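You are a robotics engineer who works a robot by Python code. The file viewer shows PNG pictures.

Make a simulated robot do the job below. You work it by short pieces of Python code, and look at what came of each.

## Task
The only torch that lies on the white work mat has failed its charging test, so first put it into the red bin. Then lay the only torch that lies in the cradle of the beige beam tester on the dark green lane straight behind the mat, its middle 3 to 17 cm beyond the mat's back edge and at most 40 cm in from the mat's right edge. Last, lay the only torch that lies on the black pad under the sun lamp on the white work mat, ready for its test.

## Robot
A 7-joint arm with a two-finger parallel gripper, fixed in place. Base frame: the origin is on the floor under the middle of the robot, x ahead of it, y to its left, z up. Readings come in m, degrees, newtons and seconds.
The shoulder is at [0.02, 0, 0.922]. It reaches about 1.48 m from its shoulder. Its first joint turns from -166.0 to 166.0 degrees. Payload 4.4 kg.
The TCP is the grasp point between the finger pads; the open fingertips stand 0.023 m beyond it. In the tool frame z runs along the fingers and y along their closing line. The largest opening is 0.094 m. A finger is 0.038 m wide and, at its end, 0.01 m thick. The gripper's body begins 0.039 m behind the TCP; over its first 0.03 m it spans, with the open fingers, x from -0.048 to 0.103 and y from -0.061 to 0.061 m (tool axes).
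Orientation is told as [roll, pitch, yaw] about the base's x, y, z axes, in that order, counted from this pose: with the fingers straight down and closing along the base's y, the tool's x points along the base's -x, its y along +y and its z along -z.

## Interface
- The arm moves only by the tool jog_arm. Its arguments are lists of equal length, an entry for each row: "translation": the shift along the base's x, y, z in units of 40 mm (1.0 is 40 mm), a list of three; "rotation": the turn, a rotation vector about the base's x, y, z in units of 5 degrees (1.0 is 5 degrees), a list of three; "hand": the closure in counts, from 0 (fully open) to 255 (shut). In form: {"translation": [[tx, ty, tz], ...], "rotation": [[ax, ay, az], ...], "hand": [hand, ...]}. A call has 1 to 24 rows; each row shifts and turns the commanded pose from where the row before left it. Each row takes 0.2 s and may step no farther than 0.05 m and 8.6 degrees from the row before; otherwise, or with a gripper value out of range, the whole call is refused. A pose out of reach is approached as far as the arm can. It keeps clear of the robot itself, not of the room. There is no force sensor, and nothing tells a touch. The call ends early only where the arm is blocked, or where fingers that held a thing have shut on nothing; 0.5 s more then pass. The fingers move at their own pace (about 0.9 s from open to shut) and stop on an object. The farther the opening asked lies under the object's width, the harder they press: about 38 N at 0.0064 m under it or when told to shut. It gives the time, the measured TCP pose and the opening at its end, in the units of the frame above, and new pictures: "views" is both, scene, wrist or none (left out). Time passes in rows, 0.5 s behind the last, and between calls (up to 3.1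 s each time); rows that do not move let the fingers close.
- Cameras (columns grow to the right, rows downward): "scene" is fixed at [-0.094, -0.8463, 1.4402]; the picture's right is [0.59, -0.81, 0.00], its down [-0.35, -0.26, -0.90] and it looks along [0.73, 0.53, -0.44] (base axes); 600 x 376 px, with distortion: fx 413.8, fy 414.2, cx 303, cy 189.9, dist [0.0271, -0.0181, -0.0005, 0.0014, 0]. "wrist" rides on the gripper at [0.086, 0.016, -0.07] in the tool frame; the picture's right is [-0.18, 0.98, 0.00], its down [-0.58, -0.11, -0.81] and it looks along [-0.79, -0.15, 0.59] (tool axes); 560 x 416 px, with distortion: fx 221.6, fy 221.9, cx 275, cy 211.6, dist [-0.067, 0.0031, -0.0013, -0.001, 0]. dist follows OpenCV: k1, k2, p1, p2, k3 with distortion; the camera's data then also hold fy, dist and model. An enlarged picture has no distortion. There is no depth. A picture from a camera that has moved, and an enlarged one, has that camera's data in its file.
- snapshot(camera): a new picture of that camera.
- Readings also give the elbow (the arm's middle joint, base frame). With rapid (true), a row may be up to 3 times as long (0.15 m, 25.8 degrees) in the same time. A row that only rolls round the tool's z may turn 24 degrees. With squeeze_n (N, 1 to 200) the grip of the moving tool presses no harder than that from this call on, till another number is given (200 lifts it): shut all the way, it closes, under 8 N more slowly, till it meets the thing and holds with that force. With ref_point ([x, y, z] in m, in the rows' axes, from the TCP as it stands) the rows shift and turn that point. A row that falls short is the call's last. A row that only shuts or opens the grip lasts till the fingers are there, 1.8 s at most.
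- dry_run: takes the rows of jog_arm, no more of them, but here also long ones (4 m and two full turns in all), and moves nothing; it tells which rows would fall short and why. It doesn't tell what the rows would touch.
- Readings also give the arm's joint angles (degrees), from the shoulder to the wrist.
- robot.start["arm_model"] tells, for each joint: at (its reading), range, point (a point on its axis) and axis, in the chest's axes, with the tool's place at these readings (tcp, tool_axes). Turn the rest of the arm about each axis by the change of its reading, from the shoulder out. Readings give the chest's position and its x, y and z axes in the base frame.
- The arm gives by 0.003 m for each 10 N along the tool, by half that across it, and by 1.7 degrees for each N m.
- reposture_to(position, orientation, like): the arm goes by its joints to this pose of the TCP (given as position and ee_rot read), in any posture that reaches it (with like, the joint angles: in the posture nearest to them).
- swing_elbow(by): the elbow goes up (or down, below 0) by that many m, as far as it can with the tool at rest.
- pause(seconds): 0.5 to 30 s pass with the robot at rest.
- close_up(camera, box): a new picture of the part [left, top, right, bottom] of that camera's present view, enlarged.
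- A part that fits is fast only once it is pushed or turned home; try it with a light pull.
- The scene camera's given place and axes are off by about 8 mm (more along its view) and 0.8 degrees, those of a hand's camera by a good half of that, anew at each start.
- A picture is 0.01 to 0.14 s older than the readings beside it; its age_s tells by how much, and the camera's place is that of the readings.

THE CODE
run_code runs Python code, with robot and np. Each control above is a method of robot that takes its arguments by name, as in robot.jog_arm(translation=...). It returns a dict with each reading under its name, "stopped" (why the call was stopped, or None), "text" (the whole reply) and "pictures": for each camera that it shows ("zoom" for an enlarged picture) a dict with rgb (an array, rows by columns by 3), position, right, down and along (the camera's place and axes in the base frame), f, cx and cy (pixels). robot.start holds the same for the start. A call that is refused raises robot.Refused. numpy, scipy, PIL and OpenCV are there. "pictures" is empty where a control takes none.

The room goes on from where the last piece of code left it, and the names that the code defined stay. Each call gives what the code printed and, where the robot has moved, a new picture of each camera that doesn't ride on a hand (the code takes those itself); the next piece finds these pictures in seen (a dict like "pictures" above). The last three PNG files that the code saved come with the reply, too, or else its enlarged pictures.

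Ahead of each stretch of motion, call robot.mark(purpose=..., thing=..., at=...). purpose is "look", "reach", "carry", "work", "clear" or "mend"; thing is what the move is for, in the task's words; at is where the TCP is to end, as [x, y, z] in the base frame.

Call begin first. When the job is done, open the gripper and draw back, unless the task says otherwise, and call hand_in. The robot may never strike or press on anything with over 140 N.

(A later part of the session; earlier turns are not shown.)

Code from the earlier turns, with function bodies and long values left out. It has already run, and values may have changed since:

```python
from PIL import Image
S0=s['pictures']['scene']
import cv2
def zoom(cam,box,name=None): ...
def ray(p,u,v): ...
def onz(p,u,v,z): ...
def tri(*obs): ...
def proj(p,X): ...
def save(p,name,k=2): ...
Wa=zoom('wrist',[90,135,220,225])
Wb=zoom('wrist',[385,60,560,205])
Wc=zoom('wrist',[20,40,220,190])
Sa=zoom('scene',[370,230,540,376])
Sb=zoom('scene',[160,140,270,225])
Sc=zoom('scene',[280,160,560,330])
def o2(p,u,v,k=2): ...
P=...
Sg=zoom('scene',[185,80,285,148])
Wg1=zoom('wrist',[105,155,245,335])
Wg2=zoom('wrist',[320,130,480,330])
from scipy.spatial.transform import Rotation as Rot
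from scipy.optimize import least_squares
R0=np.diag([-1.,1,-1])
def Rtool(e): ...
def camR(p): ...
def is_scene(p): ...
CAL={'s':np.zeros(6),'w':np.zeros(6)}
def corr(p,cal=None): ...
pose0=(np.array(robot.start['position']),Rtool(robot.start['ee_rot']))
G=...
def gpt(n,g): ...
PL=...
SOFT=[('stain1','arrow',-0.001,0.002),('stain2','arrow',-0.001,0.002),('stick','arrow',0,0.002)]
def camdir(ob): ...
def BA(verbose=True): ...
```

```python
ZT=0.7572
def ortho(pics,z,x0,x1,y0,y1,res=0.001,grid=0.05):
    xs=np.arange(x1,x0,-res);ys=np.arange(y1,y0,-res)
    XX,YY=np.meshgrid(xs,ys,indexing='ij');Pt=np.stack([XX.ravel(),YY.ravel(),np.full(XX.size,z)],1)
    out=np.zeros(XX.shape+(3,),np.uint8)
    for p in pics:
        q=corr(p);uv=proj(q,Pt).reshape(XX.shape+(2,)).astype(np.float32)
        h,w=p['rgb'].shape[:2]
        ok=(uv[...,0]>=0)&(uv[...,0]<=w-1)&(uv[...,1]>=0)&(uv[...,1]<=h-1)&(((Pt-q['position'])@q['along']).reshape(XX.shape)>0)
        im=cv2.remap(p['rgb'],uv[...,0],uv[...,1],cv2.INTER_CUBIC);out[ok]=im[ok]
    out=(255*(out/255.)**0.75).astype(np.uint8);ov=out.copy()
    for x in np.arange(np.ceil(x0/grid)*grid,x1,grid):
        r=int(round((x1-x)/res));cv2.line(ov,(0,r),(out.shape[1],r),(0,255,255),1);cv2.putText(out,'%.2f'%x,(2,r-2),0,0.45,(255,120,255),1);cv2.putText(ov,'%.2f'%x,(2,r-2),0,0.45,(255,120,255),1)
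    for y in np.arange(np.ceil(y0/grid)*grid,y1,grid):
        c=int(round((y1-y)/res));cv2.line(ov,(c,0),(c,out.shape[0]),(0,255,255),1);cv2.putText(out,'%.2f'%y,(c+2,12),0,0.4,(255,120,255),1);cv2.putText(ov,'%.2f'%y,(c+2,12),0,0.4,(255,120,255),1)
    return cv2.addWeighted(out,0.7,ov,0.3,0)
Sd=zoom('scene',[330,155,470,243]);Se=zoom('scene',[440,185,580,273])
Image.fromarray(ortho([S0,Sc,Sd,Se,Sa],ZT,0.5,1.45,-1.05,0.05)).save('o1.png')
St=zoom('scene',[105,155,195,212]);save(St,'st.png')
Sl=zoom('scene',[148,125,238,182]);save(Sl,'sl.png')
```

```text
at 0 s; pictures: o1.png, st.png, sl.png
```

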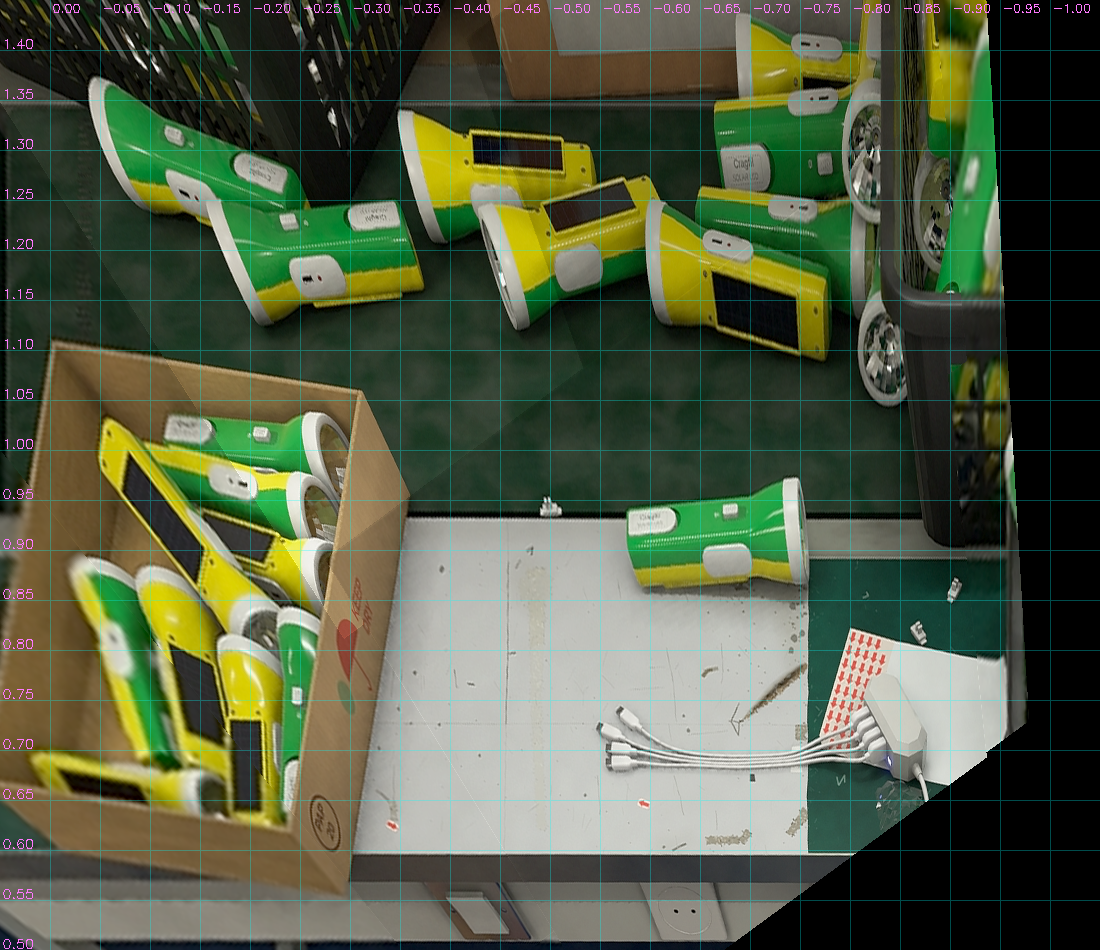

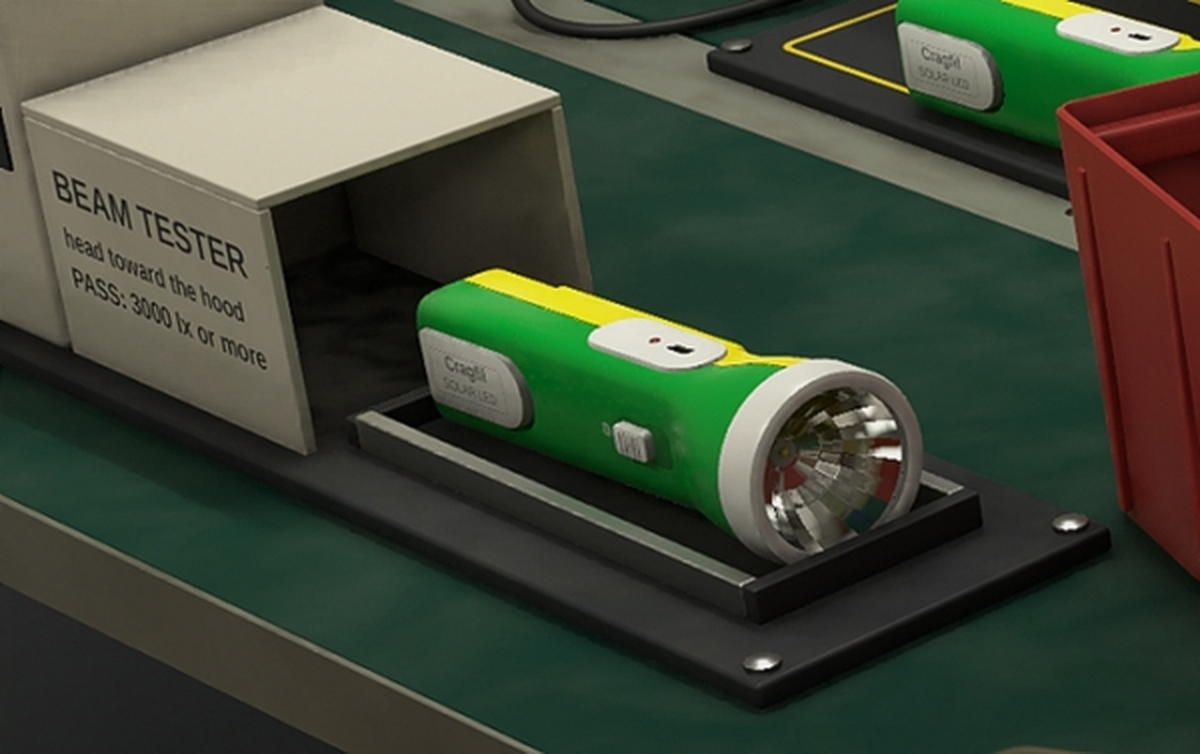

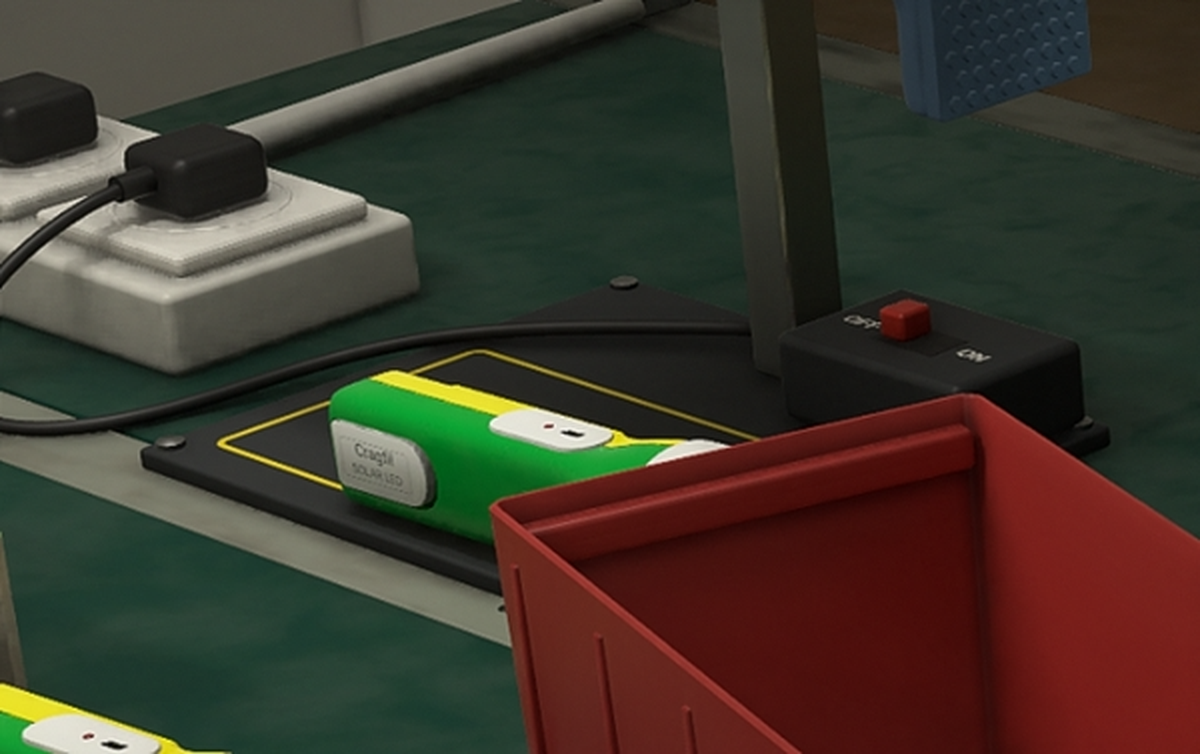

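```python
def T(*obs): return tri(*[(corr(p),u,v) for p,u,v in obs])
def Z(ob,z): return onz(corr(ob[0]),ob[1],ob[2],z)
def onax(ob,ax,val):
    o,d=ray(corr(ob[0]),ob[1],ob[2]);return o+d*(val-o[ax])/d[ax]
print('t1 label end',*T(o2(Sa,595,169),o2(Wa,513,492)))
print('t1 seam tail',*T(o2(Sa,485,190),o2(Wa,620,408)))
print('t1 side a',*T(o2(Sa,618,233),o2(Wa,442,435)))
print('t1 side b',*T(o2(Sa,715,262),o2(Wa,319,468)))
print('t1 seam bez',*T(o2(Sa,791,293),o2(Wa,216,466)))
print('t2 led',*T(o2(St,785,452),o2(Wb,1055,93)))
print('t3 red',*T(o2(Sl,548,427),o2(Wb,942,584)))
print('t3 usb',*T(o2(Sl,573,434),o2(Wb,915,590)))
print('t3 label end',*T(o2(Sl,428,483),o2(Wb,1030,513)))
print('cradle corner',*T(o2(St,980,492),o2(Wb,826,197)))
for n,ob,z in [('scr1',o2(St,1070,522),.766),('scr2',o2(St,762,663),.766),('hood fl',o2(St,310,453),.765),('crad',o2(St,762,625),.765),('crad2',o2(St,350,443),.765),('crad3',o2(St,982,527),.765),
  ('pad1',o2(Sl,170,442),.766),('pad2',o2(Sl,623,282),.766),('pad3',o2(Sl,1085,422),.766),('post',o2(Sl,757,370),.765),('binFL',o2(Sb,603,683),ZT),('binFR',o2(Sb,924,585),ZT),('binBL',o2(Sb,376,478),ZT),('binFRtop',o2(Sb,918,304),.879),('binFLtop',o2(Sb,570,398),.879)]:
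    print(n,Z(ob,z))
Sh=zoom('scene',[145,70,235,127]);save(Sh,'sh.png')
Wl=zoom('wrist',[470,130,560,200]);save(Wl,'wl.png')
Wh=zoom('wrist',[400,170,560,330]);save(Wh,'wh.png')
```

```text
t1 label end [ 0.8741 -0.6381  0.7951] [0.0021, 0.0021]
t1 seam tail [ 0.8574 -0.5909  0.7739] [0.0004, 0.0004]
t1 side a [ 0.8553 -0.6596  0.778 ] [0.0002, 0.0002]
t1 side b [ 0.855 -0.707  0.784] [0.0016, 0.0016]
t1 seam bez [ 0.8479 -0.7433  0.7854] [0.0, 0.0]
t2 led [0.7084 0.3517 0.7908] [0.0004, 0.0004]
t3 red [0.9373 0.4834 0.8113] [0.0005, 0.0005]
t3 usb [0.9418 0.4771 0.809 ] [0.0006, 0.0006]
t3 label end [0.9177 0.5207 0.7894] [0.0009, 0.0009]
cradle corner [0.7412 0.3141 0.7769] [0.0002, 0.0002]
scr1 [0.7574 0.2976 0.766 ]
scr2 [0.6546 0.2968 0.766 ]
hood fl [0.6593 0.5064 0.765 ]
crad [0.6693 0.3164 0.765 ]
crad2 [0.6699 0.5031 0.765 ]
crad3 [0.7422 0.3163 0.765 ]
pad1 [0.9258 0.6689 0.766 ]
pad2 [1.1214 0.6692 0.766 ]
pad3 [1.1223 0.4371 0.766 ]
post [1.0913 0.5653 0.765 ]
binFL [0.7161 0.0994 0.7572]
binFR [0.8466 0.0553 0.7572]
binBL [0.7804 0.3041 0.7572]
binFRtop [0.849  0.0526 0.879 ]
binFLtop [0.7112 0.0962 0.879 ]
at 0 s; pictures: sh.png, wl.png, wh.png
```

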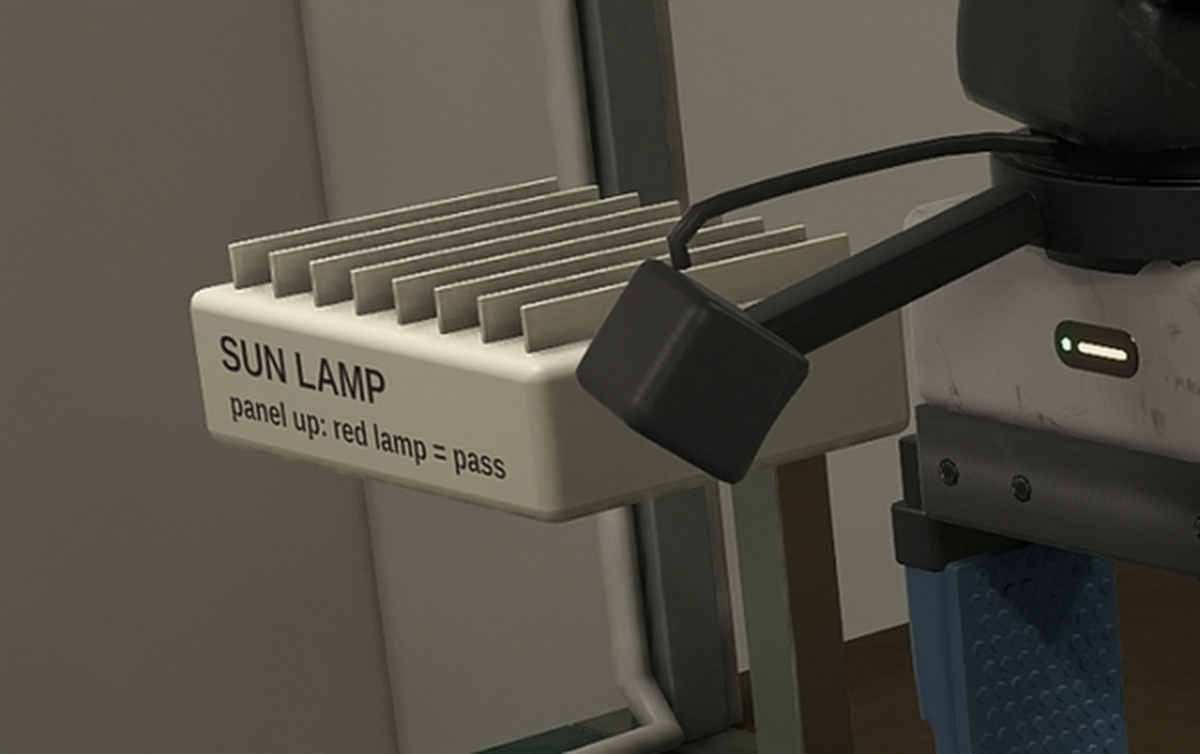

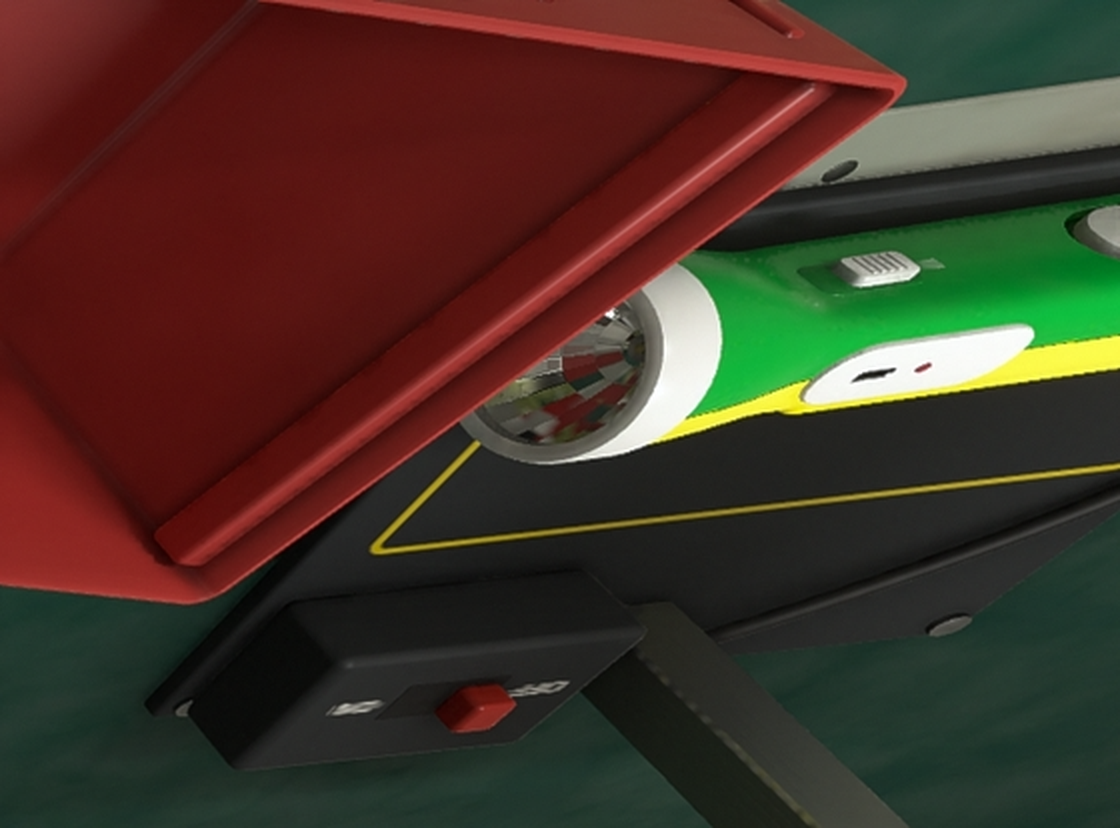

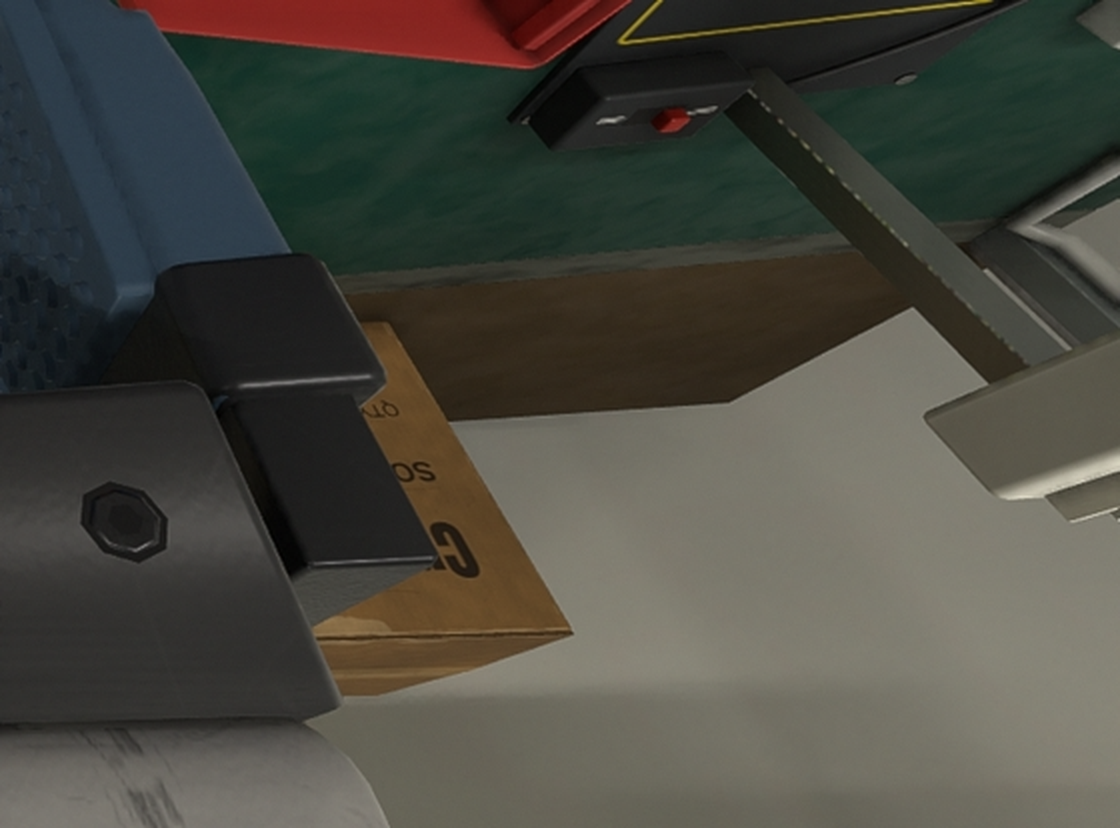

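```python
a,_=T(o2(Sh,908,426),o2(Wh,924,416));print('lamp BRb',a,_)
print('fin',*T(o2(Sh,848,234),o2(Wh,1071,523)))
print('pad2',*T(o2(Sl,623,282),o2(Wl,950,626)))
for n,ob in [('FRb',o2(Sh,553,522)),('FLb',o2(Sh,211,437))]: print(n,Z(ob,a[2]))
print('fin front',onax(o2(Sh,523,307),1,a[1]+0.012))
Sw=zoom('scene',[130,0,290,110]);save(Sw,'sw.png')
q=corr(Sw)
im=cv2.resize(Sw['rgb'],None,fx=2,fy=2,interpolation=cv2.INTER_CUBIC);im=(255*(im/255.)**0.6).astype(np.uint8)
t=pose0[0]
for z in np.arange(0.04,0.28,0.02):
    uv=proj(q,t+[0,0,z])[0]*2;cv2.circle(im,tuple(uv.astype(int)),3,(255,0,0),-1);cv2.putText(im,'%.2f'%z,tuple(uv.astype(int)),0,0.5,(255,255,0),1)
for yy in (-0.035,0.035):
  for th in np.linspace(0,6.28,60):
    uv=proj(q,t+[0.05*np.cos(th),yy,0.177+0.05*np.sin(th)])[0]*2;cv2.circle(im,tuple(uv.astype(int)),2,(0,255,0),-1)
Image.fromarray(im).save('sw.png')
```

```text
lamp BRb [1.0841 0.4697 1.0149] [0.0004, 0.0004]
fin [1.0815 0.4864 1.0739] [0.0002, 0.0002]
pad2 [1.1181 0.6641 0.7679] [0.0006, 0.0006]
FRb [0.9412 0.4689 1.0149]
FLb [0.9434 0.6336 1.0149]
fin front [0.9497 0.4817 1.0756]
at 0 s; pictures: sw.png
```

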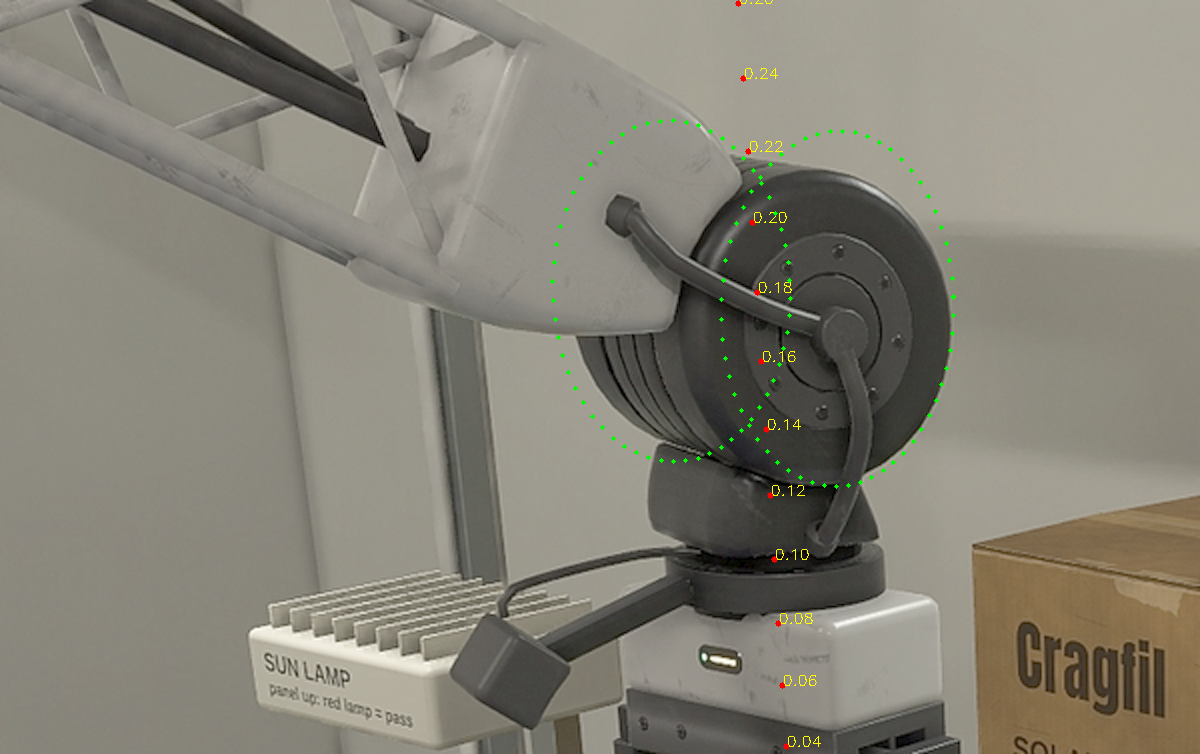

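```python
from scipy.spatial.transform import Slerp
from scipy.interpolate import BSpline
CMD={'p':np.array(robot.start['position'],float),'R':Rot.from_euler('xyz',robot.start['ee_rot'],degrees=True),'h':0}
def E(e): return e if isinstance(e,Rot) else Rot.from_euler('xyz',e,degrees=True)
def plan(ctrl,e=None,hand=None,vmax=0.046,rspan=(0,1),hspan=(0,1),ramp=2.5,start=None,nmin=2):
    st=start or CMD
    C=np.vstack([st['p']]+[np.array(c,float) for c in ctrl]);k=min(2 if len(C)>4 else 3,len(C)-1)
    kn=np.r_[[0]*k,np.linspace(0,1,len(C)-k+1),[1]*k];pts=BSpline(kn,C,k)(np.linspace(0,1,2000))
    s=np.r_[0,np.cumsum(np.linalg.norm(np.diff(pts,axis=0),axis=1))];L=s[-1]
    R1=st['R'] if e is None else E(e);h1=st['h'] if hand is None else hand
    rv=(R1*st['R'].inv()).as_rotvec()
    for n in range(nmin,80):
        t=np.arange(n)+0.5;v=np.minimum(1,np.minimum(t,n-t)/ramp);f=np.r_[0,np.cumsum(v)]/v.sum()
        Pp=np.stack([np.interp(f*L,s,pts[:,i]) for i in range(3)],1)
        fr=np.clip((f-rspan[0])/(rspan[1]-rspan[0]),0,1)
        if np.linalg.norm(np.diff(Pp,axis=0),axis=1).max()<=vmax and np.degrees(np.linalg.norm(rv))*np.diff(fr).max()<=8.4: break
    Rs=[Rot.from_rotvec(rv*a)*st['R'] for a in fr]
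    H=[int(round(st['h']+(h1-st['h'])*np.clip((a-hspan[0])/(hspan[1]-hspan[0]),0,1))) for a in f]
    return dict(P=Pp,R=Rs,H=H)
def rows(pl):
    return dict(translation=(np.diff(pl['P'],axis=0)/0.04).tolist(),rotation=[(np.degrees((b*a.inv()).as_rotvec())/5).tolist() for a,b in zip(pl['R'][:-1],pl['R'][1:])],hand=pl['H'][1:])
LAST=None
def go(pl,**kw):
    global LAST
    r=robot.jog_arm(**rows(pl),**kw);LAST=r
    CMD.update(p=pl['P'][-1].copy(),R=pl['R'][-1],h=pl['H'][-1])
    print(len(pl['H'])-1,'rows; cmd',CMD['p'],CMD['R'].as_euler('xyz',degrees=True),'stopped',r['stopped']);print(r['text'])
    return r
def dry(pl):
    r=robot.dry_run(**rows(pl));print(len(pl['H'])-1,'rows:',r['text']);return r
pl=plan([[0.72,-0.44,1.10],[0.8765,-0.675,1.0],[0.8765,-0.675,0.875]],[0,0,90],hand=40,rspan=(0,0.88))
dry(pl)
```

```text
18 rows: every row is in reach
at 0 s; pictures: scene
```

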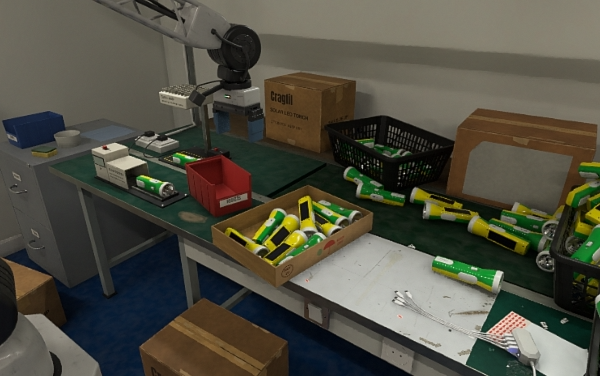

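```python
robot.mark(purpose='reach',thing='the torch on the white work mat',at=[0.8765,-0.675,0.785])
r=go(pl,views='both')
pose1=(np.array(r['position']),Rtool(r['ee_rot']))
W1=r['pictures']['wrist'];save(W1,'w1.png',3)
W1a=zoom('wrist',[170,20,410,220]);save(W1a,'w1a.png')
S1=zoom('scene',[410,190,540,300]);save(S1,'s1.png')
```

```text
18 rows; cmd [ 0.8765 -0.675   0.875 ] [ 0.  0. 90.] stopped None
clock: 4.1
position: [0.8769, -0.6757, 0.8739]
ee_rot: [-0.1, -0.1, 90.2]
gripper_width: 0.079
joint angles: [38.3, 41.5, 13.8, 65.2, 0.1, 59.5, -128.4]
elbow: [0.438, -0.3275, 1.3301]
joints allow a turn about the tool's z of: [300.0, -40.0]
chest position: [-0.0005, 0.0001, 0.9218]
chest axes: [[1.0, -0.0001, 0.0], [0.0001, 1.0, 0.0], [0.0, 0.0, 1.0]]
at 4 s; pictures: scene, w1.png, w1a.png, s1.png
```

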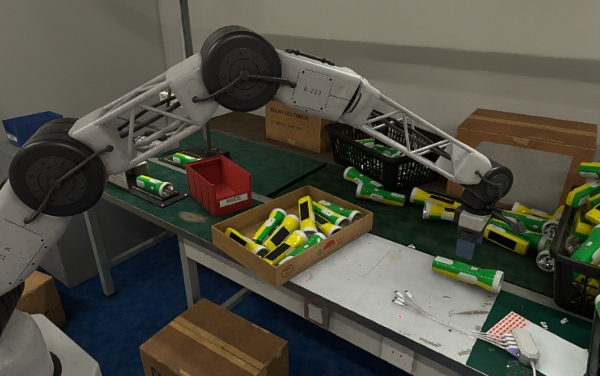

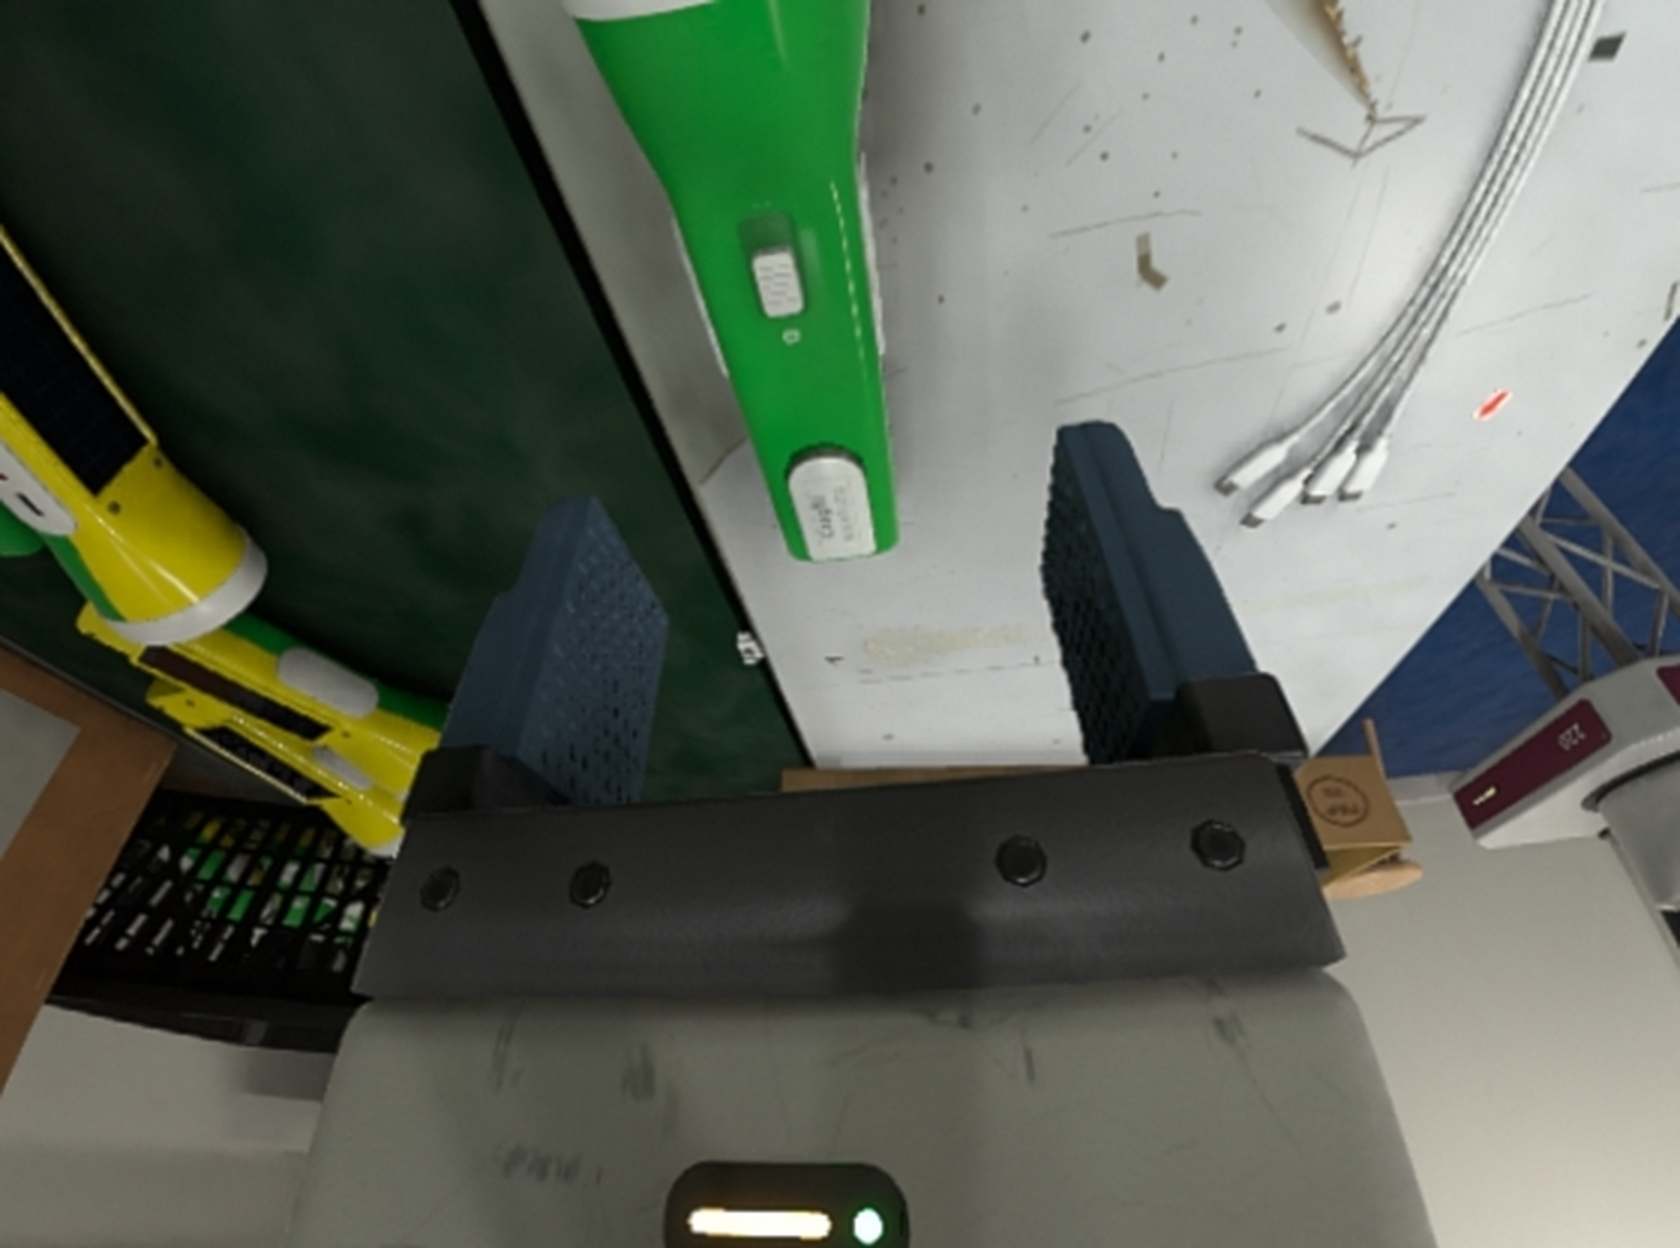

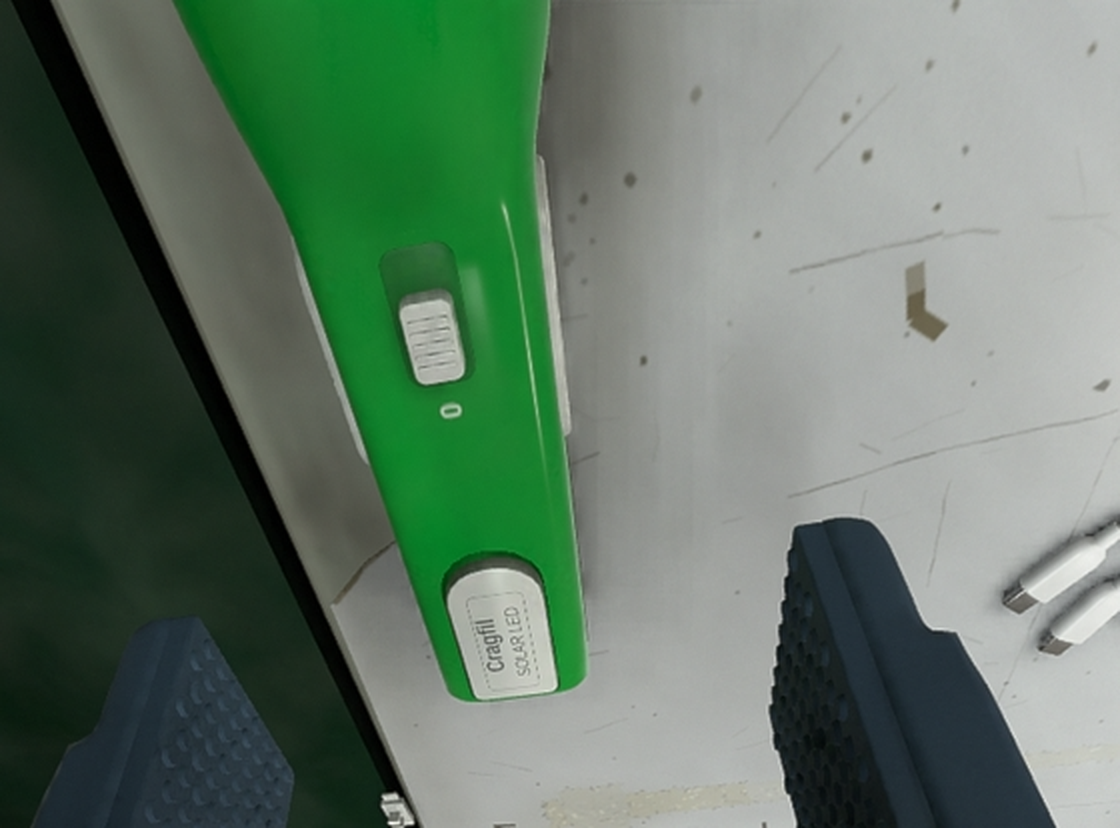

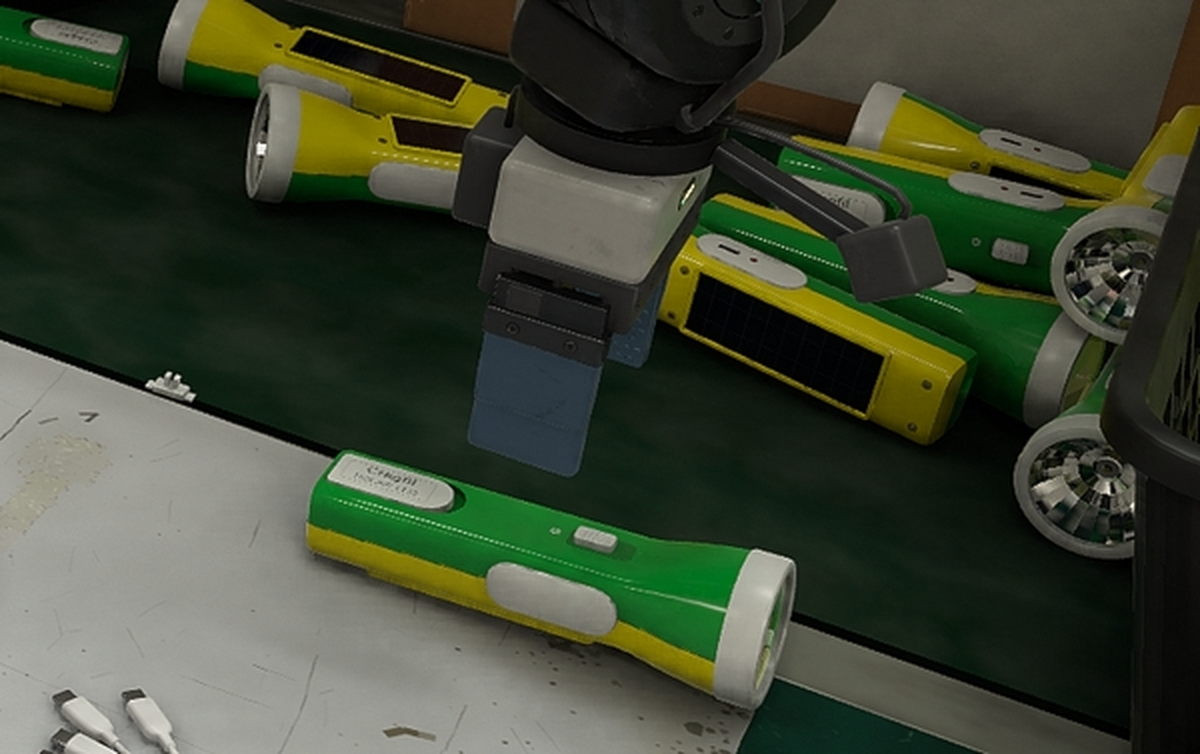

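```python
P['arrow'].append(o2(W1,1492,405,3));P['sq'].append(o2(W1,1606,48,3));P['dot'].append(o2(W1a,1102,385));P['V'].append(o2(W1,827,659,3))
P['dot2'].append(o2(W1,1391,525,3));P['t1sw'].append(o2(W1a,434,343));P['t1led'].append(o2(W1a,451,411))
P['t1sw'].append(o2(S1,595,537));P['t1led'].append(o2(S1,555,531))
P['t1txt']=[o2(S1,391,472),o2(W1a,493,645),o2(Wa,587,497)]
XP=BA()
print('label end',Z(o2(W1a,493,568),XP['t1txt'][2]+0.001),'label tail',Z(o2(W1a,518,697),XP['t1txt'][2]-0.001))
print('sw ends',Z(o2(W1a,442,384),XP['t1sw'][2]),Z(o2(W1a,427,303),XP['t1sw'][2]))
for ob in [o2(W1a,363,460),o2(W1a,571,432),o2(W1a,293,240),o2(W1a,543,158)]: print(Z(ob,0.785))
q=corr(S1)
for c in ([.019,.045,.023],[-.019,.045,.023]): print(proj(q,pose1[0]+pose1[1]@np.array(c))*2)
```

```text
scene [ 0.0031 -0.0052 -0.0141] [ 0.0617  0.2843 -0.225 ] wrist [-0.0011 -0.0031 -0.0005] [ 0.0506  0.2819 -0.1042] g [ 0.0254  0.0215  0.0392 -0.0476] cost 70.48894368048951
stations [[ 0.0003 -0.0001  0.0001  0.0006  0.001   0.0001]
 [ 0.      0.0002 -0.0003 -0.0009 -0.0004 -0.0003]]
arrow [ 0.6492 -0.5991  0.7503] [0.4 1.1 0.7]
sq [ 0.6757 -0.7092  0.7502] [0.4 1.  0.5]
dot [ 0.7362 -0.6382  0.7478] [ 8.8 14.   2.5]
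brown [ 0.7847 -0.6653  0.75  ] [0.3 0.3]
stick [ 0.8285 -0.8084  0.7497] [0.2 0.2]
matFR [ 0.6003 -0.7663  0.7499] [0.6 0.9]
V [ 0.91   -0.4854  0.7498] [0.9 0.3 0.3]
cross [ 0.7311 -0.4588  0.7498] [0.7 0.7]
arrow2 [ 0.6272 -0.3436  0.75  ] [0.3 0.3]
dot2 [ 0.6585 -0.5397  0.75  ] [0.6 0.7 0.5]
screw [0.7611 0.3064 0.7588] [0. 0.]
stain1 [0.7016 0.1224 0.7502] [0.5 0.3]
stain2 [0.6729 0.1068 0.7491] [0.2 0.1]
binBL [0.7846 0.3183 0.8737] [0.9 0.6]
binBR [0.9244 0.2754 0.8736] [0.2 0.1]
binFLn [0.7233 0.0971 0.8735] [0.7 0.4]
binIn [0.9201 0.275  0.7517] [0.6 0.5]
l1 [0.7326 0.0913 0.8103] [0.1 0.1]
l2 [0.7342 0.093  0.7851] [0.3 0.2]
l3 [0.832  0.0592 0.8103] [0.4 0.3]
l4 [0.8349 0.0607 0.785 ] [0.8 0.6]
lampsw [1.0854 0.483  0.8059] [0.1 0.1]
t1sw [ 0.8827 -0.6968  0.7943] [0.8 0.2 0.1 0.4]
t1led [ 0.883  -0.6823  0.7906] [0.5 0.2 0.2 0.5]
t1txt [ 0.8867 -0.618   0.787 ] [1.4 0.6 0.7]
[('s+2', 0.1), ('s+1', 0.1), ('s-1', 0.1), ('s-2', 0.1), ('s-2', 0.1), ('s-1', 0.1), ('s+1', 0.0), ('s+2', 0.1), ('t++', 0.6), ('t-+', 1.2), ('t+-', 0.2), ('t--', 0.7), ('t++', 0.6), ('t-+', 0.1)]
label end [ 0.882  -0.6431  0.788 ] label tail [ 0.8833 -0.5976  0.786 ]
sw ends [ 0.8828 -0.6898  0.7943] [ 0.8822 -0.7036  0.7943]
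[ 0.9038 -0.6725  0.785 ]
[ 0.8611 -0.6709  0.785 ]
[ 0.9031 -0.7133  0.785 ]
[ 0.8606 -0.7172  0.785 ]
[[577.0197 474.0838]]
[[471.3418 438.0483]]
at 4 s; pictures: none, as the robot has not moved
```

```python
P['dot'][-1]=o2(W1,1333,307,3)
XP=BA()
print('label end',Z(o2(W1a,493,568),XP['t1txt'][2]+0.001),'label tail',Z(o2(W1a,518,697),XP['t1txt'][2]-0.001))
print('sw ends',Z(o2(W1a,442,384),XP['t1sw'][2]),Z(o2(W1a,427,303),XP['t1sw'][2]))
for ob in [o2(W1a,363,460),o2(W1a,571,432),o2(W1a,293,240),o2(W1a,543,158)]: print(Z(ob,0.778))
print('t1 seam tail',*T(o2(Sa,485,190),o2(Wa,620,408)))
print('t1 seam bez',*T(o2(Sa,791,293),o2(Wa,216,466)))
xc=XP['t1sw'][0]
print('head top',onax(o2(S1,791,560),0,xc),'head bot',onax(o2(S1,752,709),0,xc-0.012))
q=corr(S1)
for c in ([.019,.045,.023],[-.019,.045,.023]): print(proj(q,pose1[0]+pose1[1]@np.array(c))*2)
```

```text
scene [ 0.0014 -0.0046 -0.014 ] [ 0.1025  0.3847 -0.2458] wrist [-0.0011 -0.0033 -0.0005] [-0.0246  0.2417 -0.0517] g [ 0.0255  0.0215  0.0392 -0.0475] cost 9.310628119236092
stations [[ 0.0002 -0.0001  0.      0.0007  0.0006 -0.0001]
 [-0.      0.0002 -0.0002 -0.001  -0.0001  0.0001]]
arrow [ 0.6494 -0.5989  0.7507] [0.2 0.4 0.2]
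sq [ 0.6759 -0.709   0.7506] [0.3 0.3 0.1]
dot [ 0.7242 -0.6442  0.7504] [0.4 0.  0.2]
brown [ 0.7843 -0.6656  0.7507] [0.4 0.3]
stick [ 0.828  -0.8088  0.7504] [0.1 0.1]
matFR [ 0.5997 -0.7663  0.7505] [0.6 1. ]
V [ 0.91   -0.486   0.7505] [0.9 0.5 0.3]
cross [ 0.7309 -0.4591  0.7505] [0.7 0.6]
arrow2 [ 0.6272 -0.3438  0.7506] [0.2 0.2]
dot2 [ 0.6587 -0.5396  0.7505] [0.4 0.4 0.1]
screw [0.762  0.3056 0.7591] [0. 0.]
stain1 [0.7023 0.1217 0.7506] [0.5 0.2]
stain2 [0.6735 0.1061 0.7495] [0.2 0.1]
binBL [0.7853 0.3174 0.8741] [0.8 0.6]
binBR [0.9252 0.2746 0.8739] [0.1 0.1]
binFLn [0.7237 0.0964 0.8738] [0.7 0.4]
binIn [0.9209 0.2739 0.7522] [0.6 0.5]
l1 [0.7331 0.0906 0.8107] [0.1 0.1]
l2 [0.7347 0.0923 0.7855] [0.2 0.2]
l3 [0.8325 0.0585 0.8107] [0.4 0.3]
l4 [0.8354 0.06   0.7854] [0.7 0.5]
lampsw [1.0864 0.4817 0.8065] [0.1 0.1]
t1sw [ 0.8825 -0.6971  0.7951] [0.6 0.4 0.1 0.7]
t1led [ 0.8828 -0.6826  0.7913] [0.7 0.2 0.4 0.7]
t1txt [ 0.8866 -0.6185  0.7877] [1.3 0.5 0.4]
[('s+2', 0.1), ('s+1', 0.1), ('s-1', 0.1), ('s-2', 0.1), ('s-2', 0.1), ('s-1', 0.1), ('s+1', 0.1), ('s+2', 0.0), ('t++', 0.6), ('t-+', 1.2), ('t+-', 0.2), ('t--', 0.7), ('t++', 0.5), ('t-+', 0.0)]
label end [ 0.882  -0.6435  0.7887] label tail [ 0.8834 -0.5982  0.7867]
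sw ends [ 0.8827 -0.6901  0.7951] [ 0.882  -0.7038  0.7951]
[ 0.9057 -0.6683  0.778 ]
[ 0.8612 -0.6666  0.778 ]
[ 0.905 -0.711  0.778]
[ 0.8606 -0.7149  0.778 ]
t1 seam tail [ 0.8635 -0.5966  0.7681] [0.0008, 0.0008]
t1 seam bez [ 0.8539 -0.7512  0.7797] [0.0004, 0.0004]
head top [ 0.8825 -0.7641  0.8136] head bot [ 0.8705 -0.7653  0.7532]
[[576.0288 474.6752]]
[[470.384  438.6739]]
at 4 s; pictures: none, as the robot has not moved
```

```python
ZT=0.7505
def addgrip(pl,h,wait=1):
    for i in range(wait):
        pl['P']=np.vstack([pl['P'],pl['P'][-1]]);pl['R'].append(pl['R'][-1]);pl['H'].append(pl['H'][-1])
    pl['P']=np.vstack([pl['P'],pl['P'][-1]]);pl['R'].append(pl['R'][-1]);pl['H'].append(h);return pl
robot.mark(purpose='reach',thing='the torch on the white work mat',at=[0.8826,-0.682,0.780])
pl=addgrip(plan([[0.8826,-0.682,0.780]],[0,0,89.5],vmax=0.03,ramp=2),255)
r=go(pl,views='both',squeeze_n=30)
W2=r['pictures']['wrist'];save(W2,'w2.png',2)
S2=zoom('scene',[410,215,540,310]);save(S2,'s2.png')
print('cam bottom',onax(o2(Sg,220,293),1,-0.1904+0.002)-pose0[0])
for n,ob,z in [('binFL',o2(Sb,603,683),ZT),('binFR',o2(Sb,924,585),ZT),('binBL',o2(Sb,376,478),ZT),('binFRtop',o2(Sb,918,304),.874),('binFLtop',o2(Sb,570,398),.874)]: print(n,Z(ob,z))
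print('front wall top',*T(o2(Sb,611,527),o2(Wb,286,311)))
```

```text
8 rows; cmd [ 0.8826 -0.682   0.78  ] [ 0.   0.  89.5] stopped None
clock: 7.2
position: [0.8848, -0.6821, 0.7807]
ee_rot: [0.1, -0.2, 89.6]
gripper_width: 0.0422
joint angles: [38.3, 45.8, 15.7, 63.7, 0.1, 55.0, -127.9]
elbow: [0.463, -0.3508, 1.2743]
joints allow a turn about the tool's z of: [300.0, -40.0]
chest position: [-0.0005, 0.0001, 0.9218]
chest axes: [[1.0, 0.0, 0.0], [0.0, 1.0, 0.0], [0.0, 0.0, 1.0]]
cam bottom [-0.1021  0.002   0.0675]
binFL [0.7203 0.1045 0.7505]
binFR [0.8529 0.0598 0.7505]
binBL [0.7856 0.3124 0.7505]
binFRtop [0.8555 0.0574 0.874 ]
binFLtop [0.7153 0.1015 0.874 ]
front wall top [0.7265 0.0979 0.8173] [0.0005, 0.0005]
at 7 s; pictures: scene, w2.png, s2.png
```

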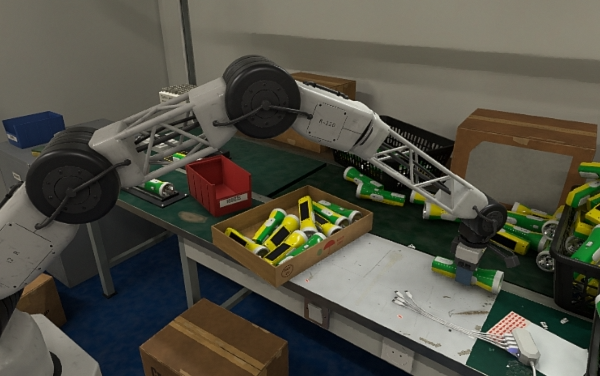

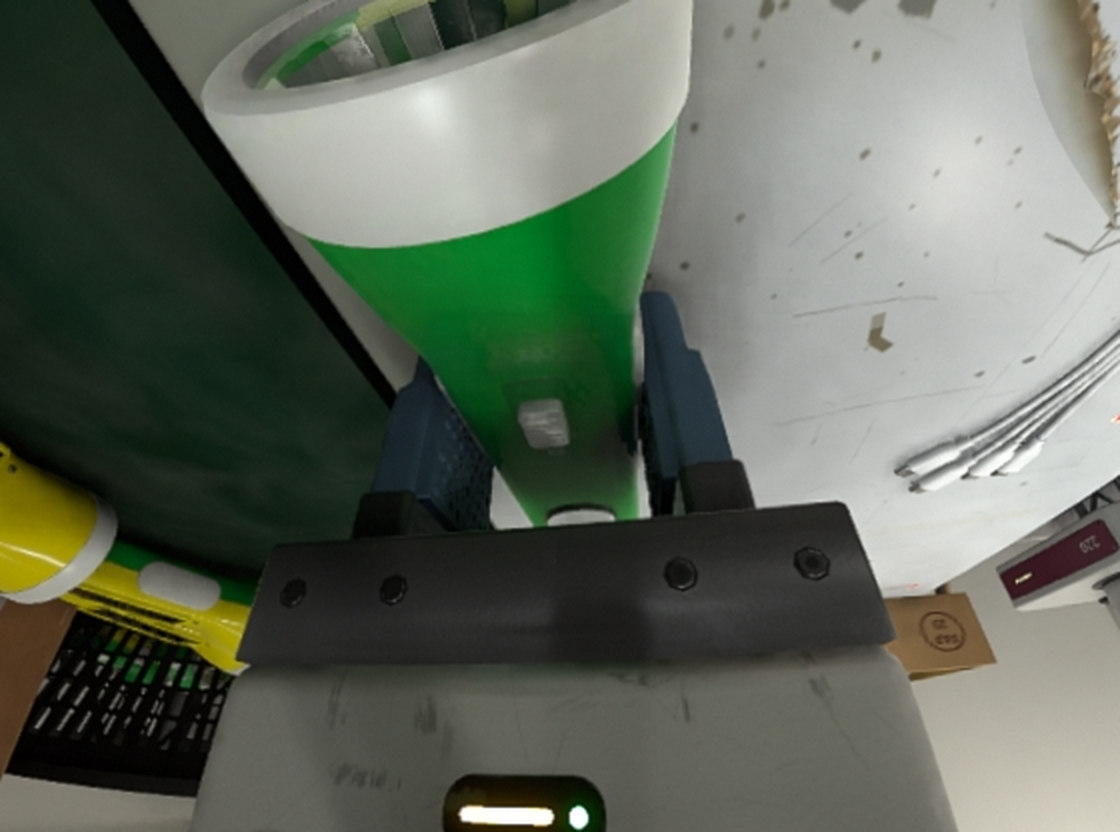

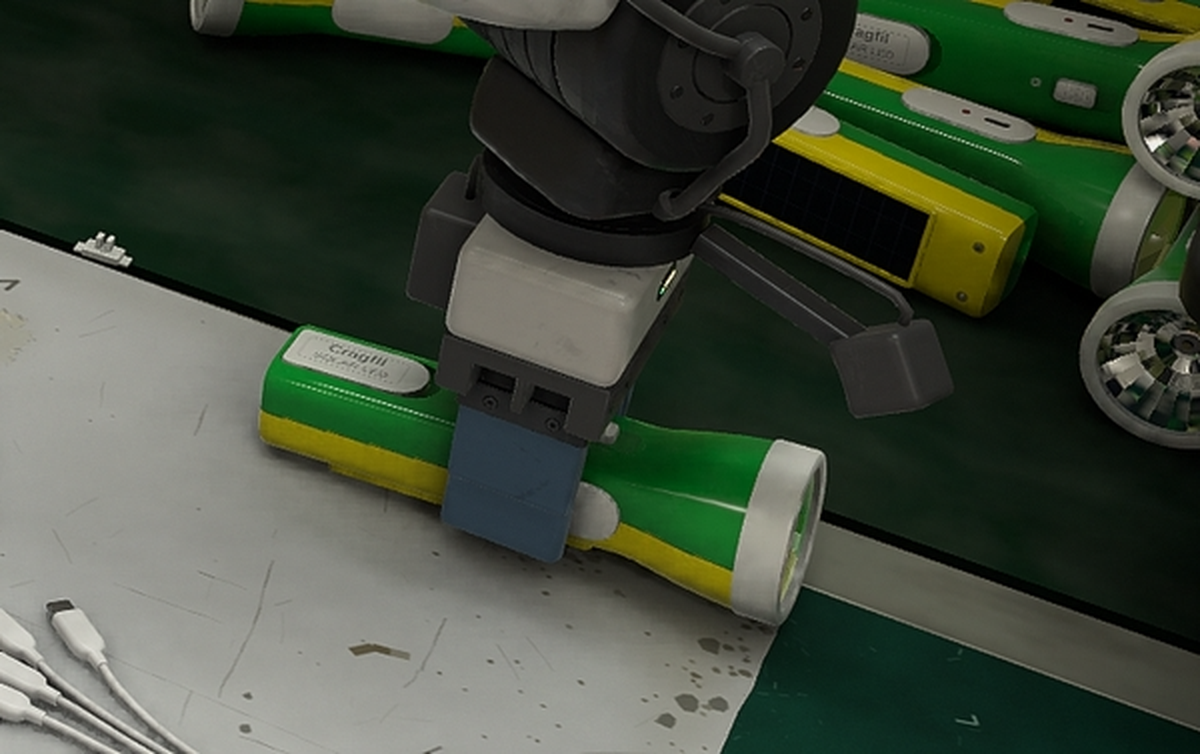

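```python
robot.mark(purpose='carry',thing='the failed torch, into the red bin',at=[0.818,0.181,0.784])
pl=plan([[0.8826,-0.682,0.96],[0.86,-0.40,1.0],[0.83,0.0,1.0],[0.817,0.181,1.0],[0.817,0.181,0.93]],[0,0,72.1],rspan=(0.15,0.85))
print(pl['P']);dry(pl)
```

```text
[[ 0.8826 -0.682   0.78  ]
 [ 0.8826 -0.6819  0.7892]
 [ 0.8825 -0.6804  0.8167]
 [ 0.8819 -0.6727  0.8619]
 [ 0.8805 -0.6563  0.9046]
 [ 0.8783 -0.6286  0.9409]
 [ 0.8753 -0.5907  0.9661]
 [ 0.8718 -0.5469  0.9791]
 [ 0.8682 -0.5016  0.9851]
 [ 0.8646 -0.456   0.9898]
 [ 0.861  -0.4104  0.9934]
 [ 0.8575 -0.3648  0.9961]
 [ 0.854  -0.319   0.9981]
 [ 0.8505 -0.2733  0.9993]
 [ 0.8471 -0.2275  0.9999]
 [ 0.8436 -0.1818  1.    ]
 [ 0.8402 -0.136   1.    ]
 [ 0.8368 -0.0902  1.    ]
 [ 0.8334 -0.0445  1.    ]
 [ 0.83    0.0013  1.    ]
 [ 0.8266  0.0471  1.    ]
 [ 0.8233  0.0929  1.    ]
 [ 0.8201  0.138   0.9933]
 [ 0.8176  0.173   0.9654]
 [ 0.817   0.1806  0.9392]
 [ 0.817   0.181   0.93  ]]
Traceback (most recent call last):
  File "code16", line 4, in <module>
    print(pl['P']);dry(pl)
                   ~~~^^^^
  File "code11", line 31, in dry
    r=robot.dry_run(**rows(pl));print(len(pl['H'])-1,'rows:',r['text']);return r
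Refused: translation must be a list of 1 to 24 entries
at 7 s; pictures: none, as the robot has not moved
```

```python
pl=plan([[0.8826,-0.682,0.94],[0.86,-0.40,0.985],[0.83,0.0,0.985],[0.817,0.181,0.985],[0.817,0.181,0.925]],[0,0,72.1],rspan=(0.15,0.85),vmax=0.049)
d=dry(pl)
if 'every row' in d['text']:
    r=go(pl,views='both');pose3=(np.array(r['position']),Rtool(r['ee_rot']))
    W3=r['pictures']['wrist'];save(W3,'w3.png',3)
    S3=zoom('scene',[145,100,295,225]);save(S3,'s3.png')
```

```text
24 rows: every row is in reach
24 rows; cmd [0.817 0.181 0.925] [ 0.   0.  72.1] stopped None
clock: 12.4
position: [0.8188, 0.1817, 0.9253]
ee_rot: [0.2, 0.0, 72.3]
gripper_width: 0.0422
joint angles: [-12.8, 15.1, 21.6, 96.2, 0.1, 47.3, -59.6]
elbow: [0.3393, 0.0742, 1.4905]
joints allow a turn about the tool's z of: [230.0, -110.0]
chest position: [-0.0005, 0.0001, 0.9218]
chest axes: [[1.0, 0.0001, 0.0], [-0.0001, 1.0, 0.0], [0.0, 0.0, 1.0]]
at 12 s; pictures: scene, w3.png, s3.png
```

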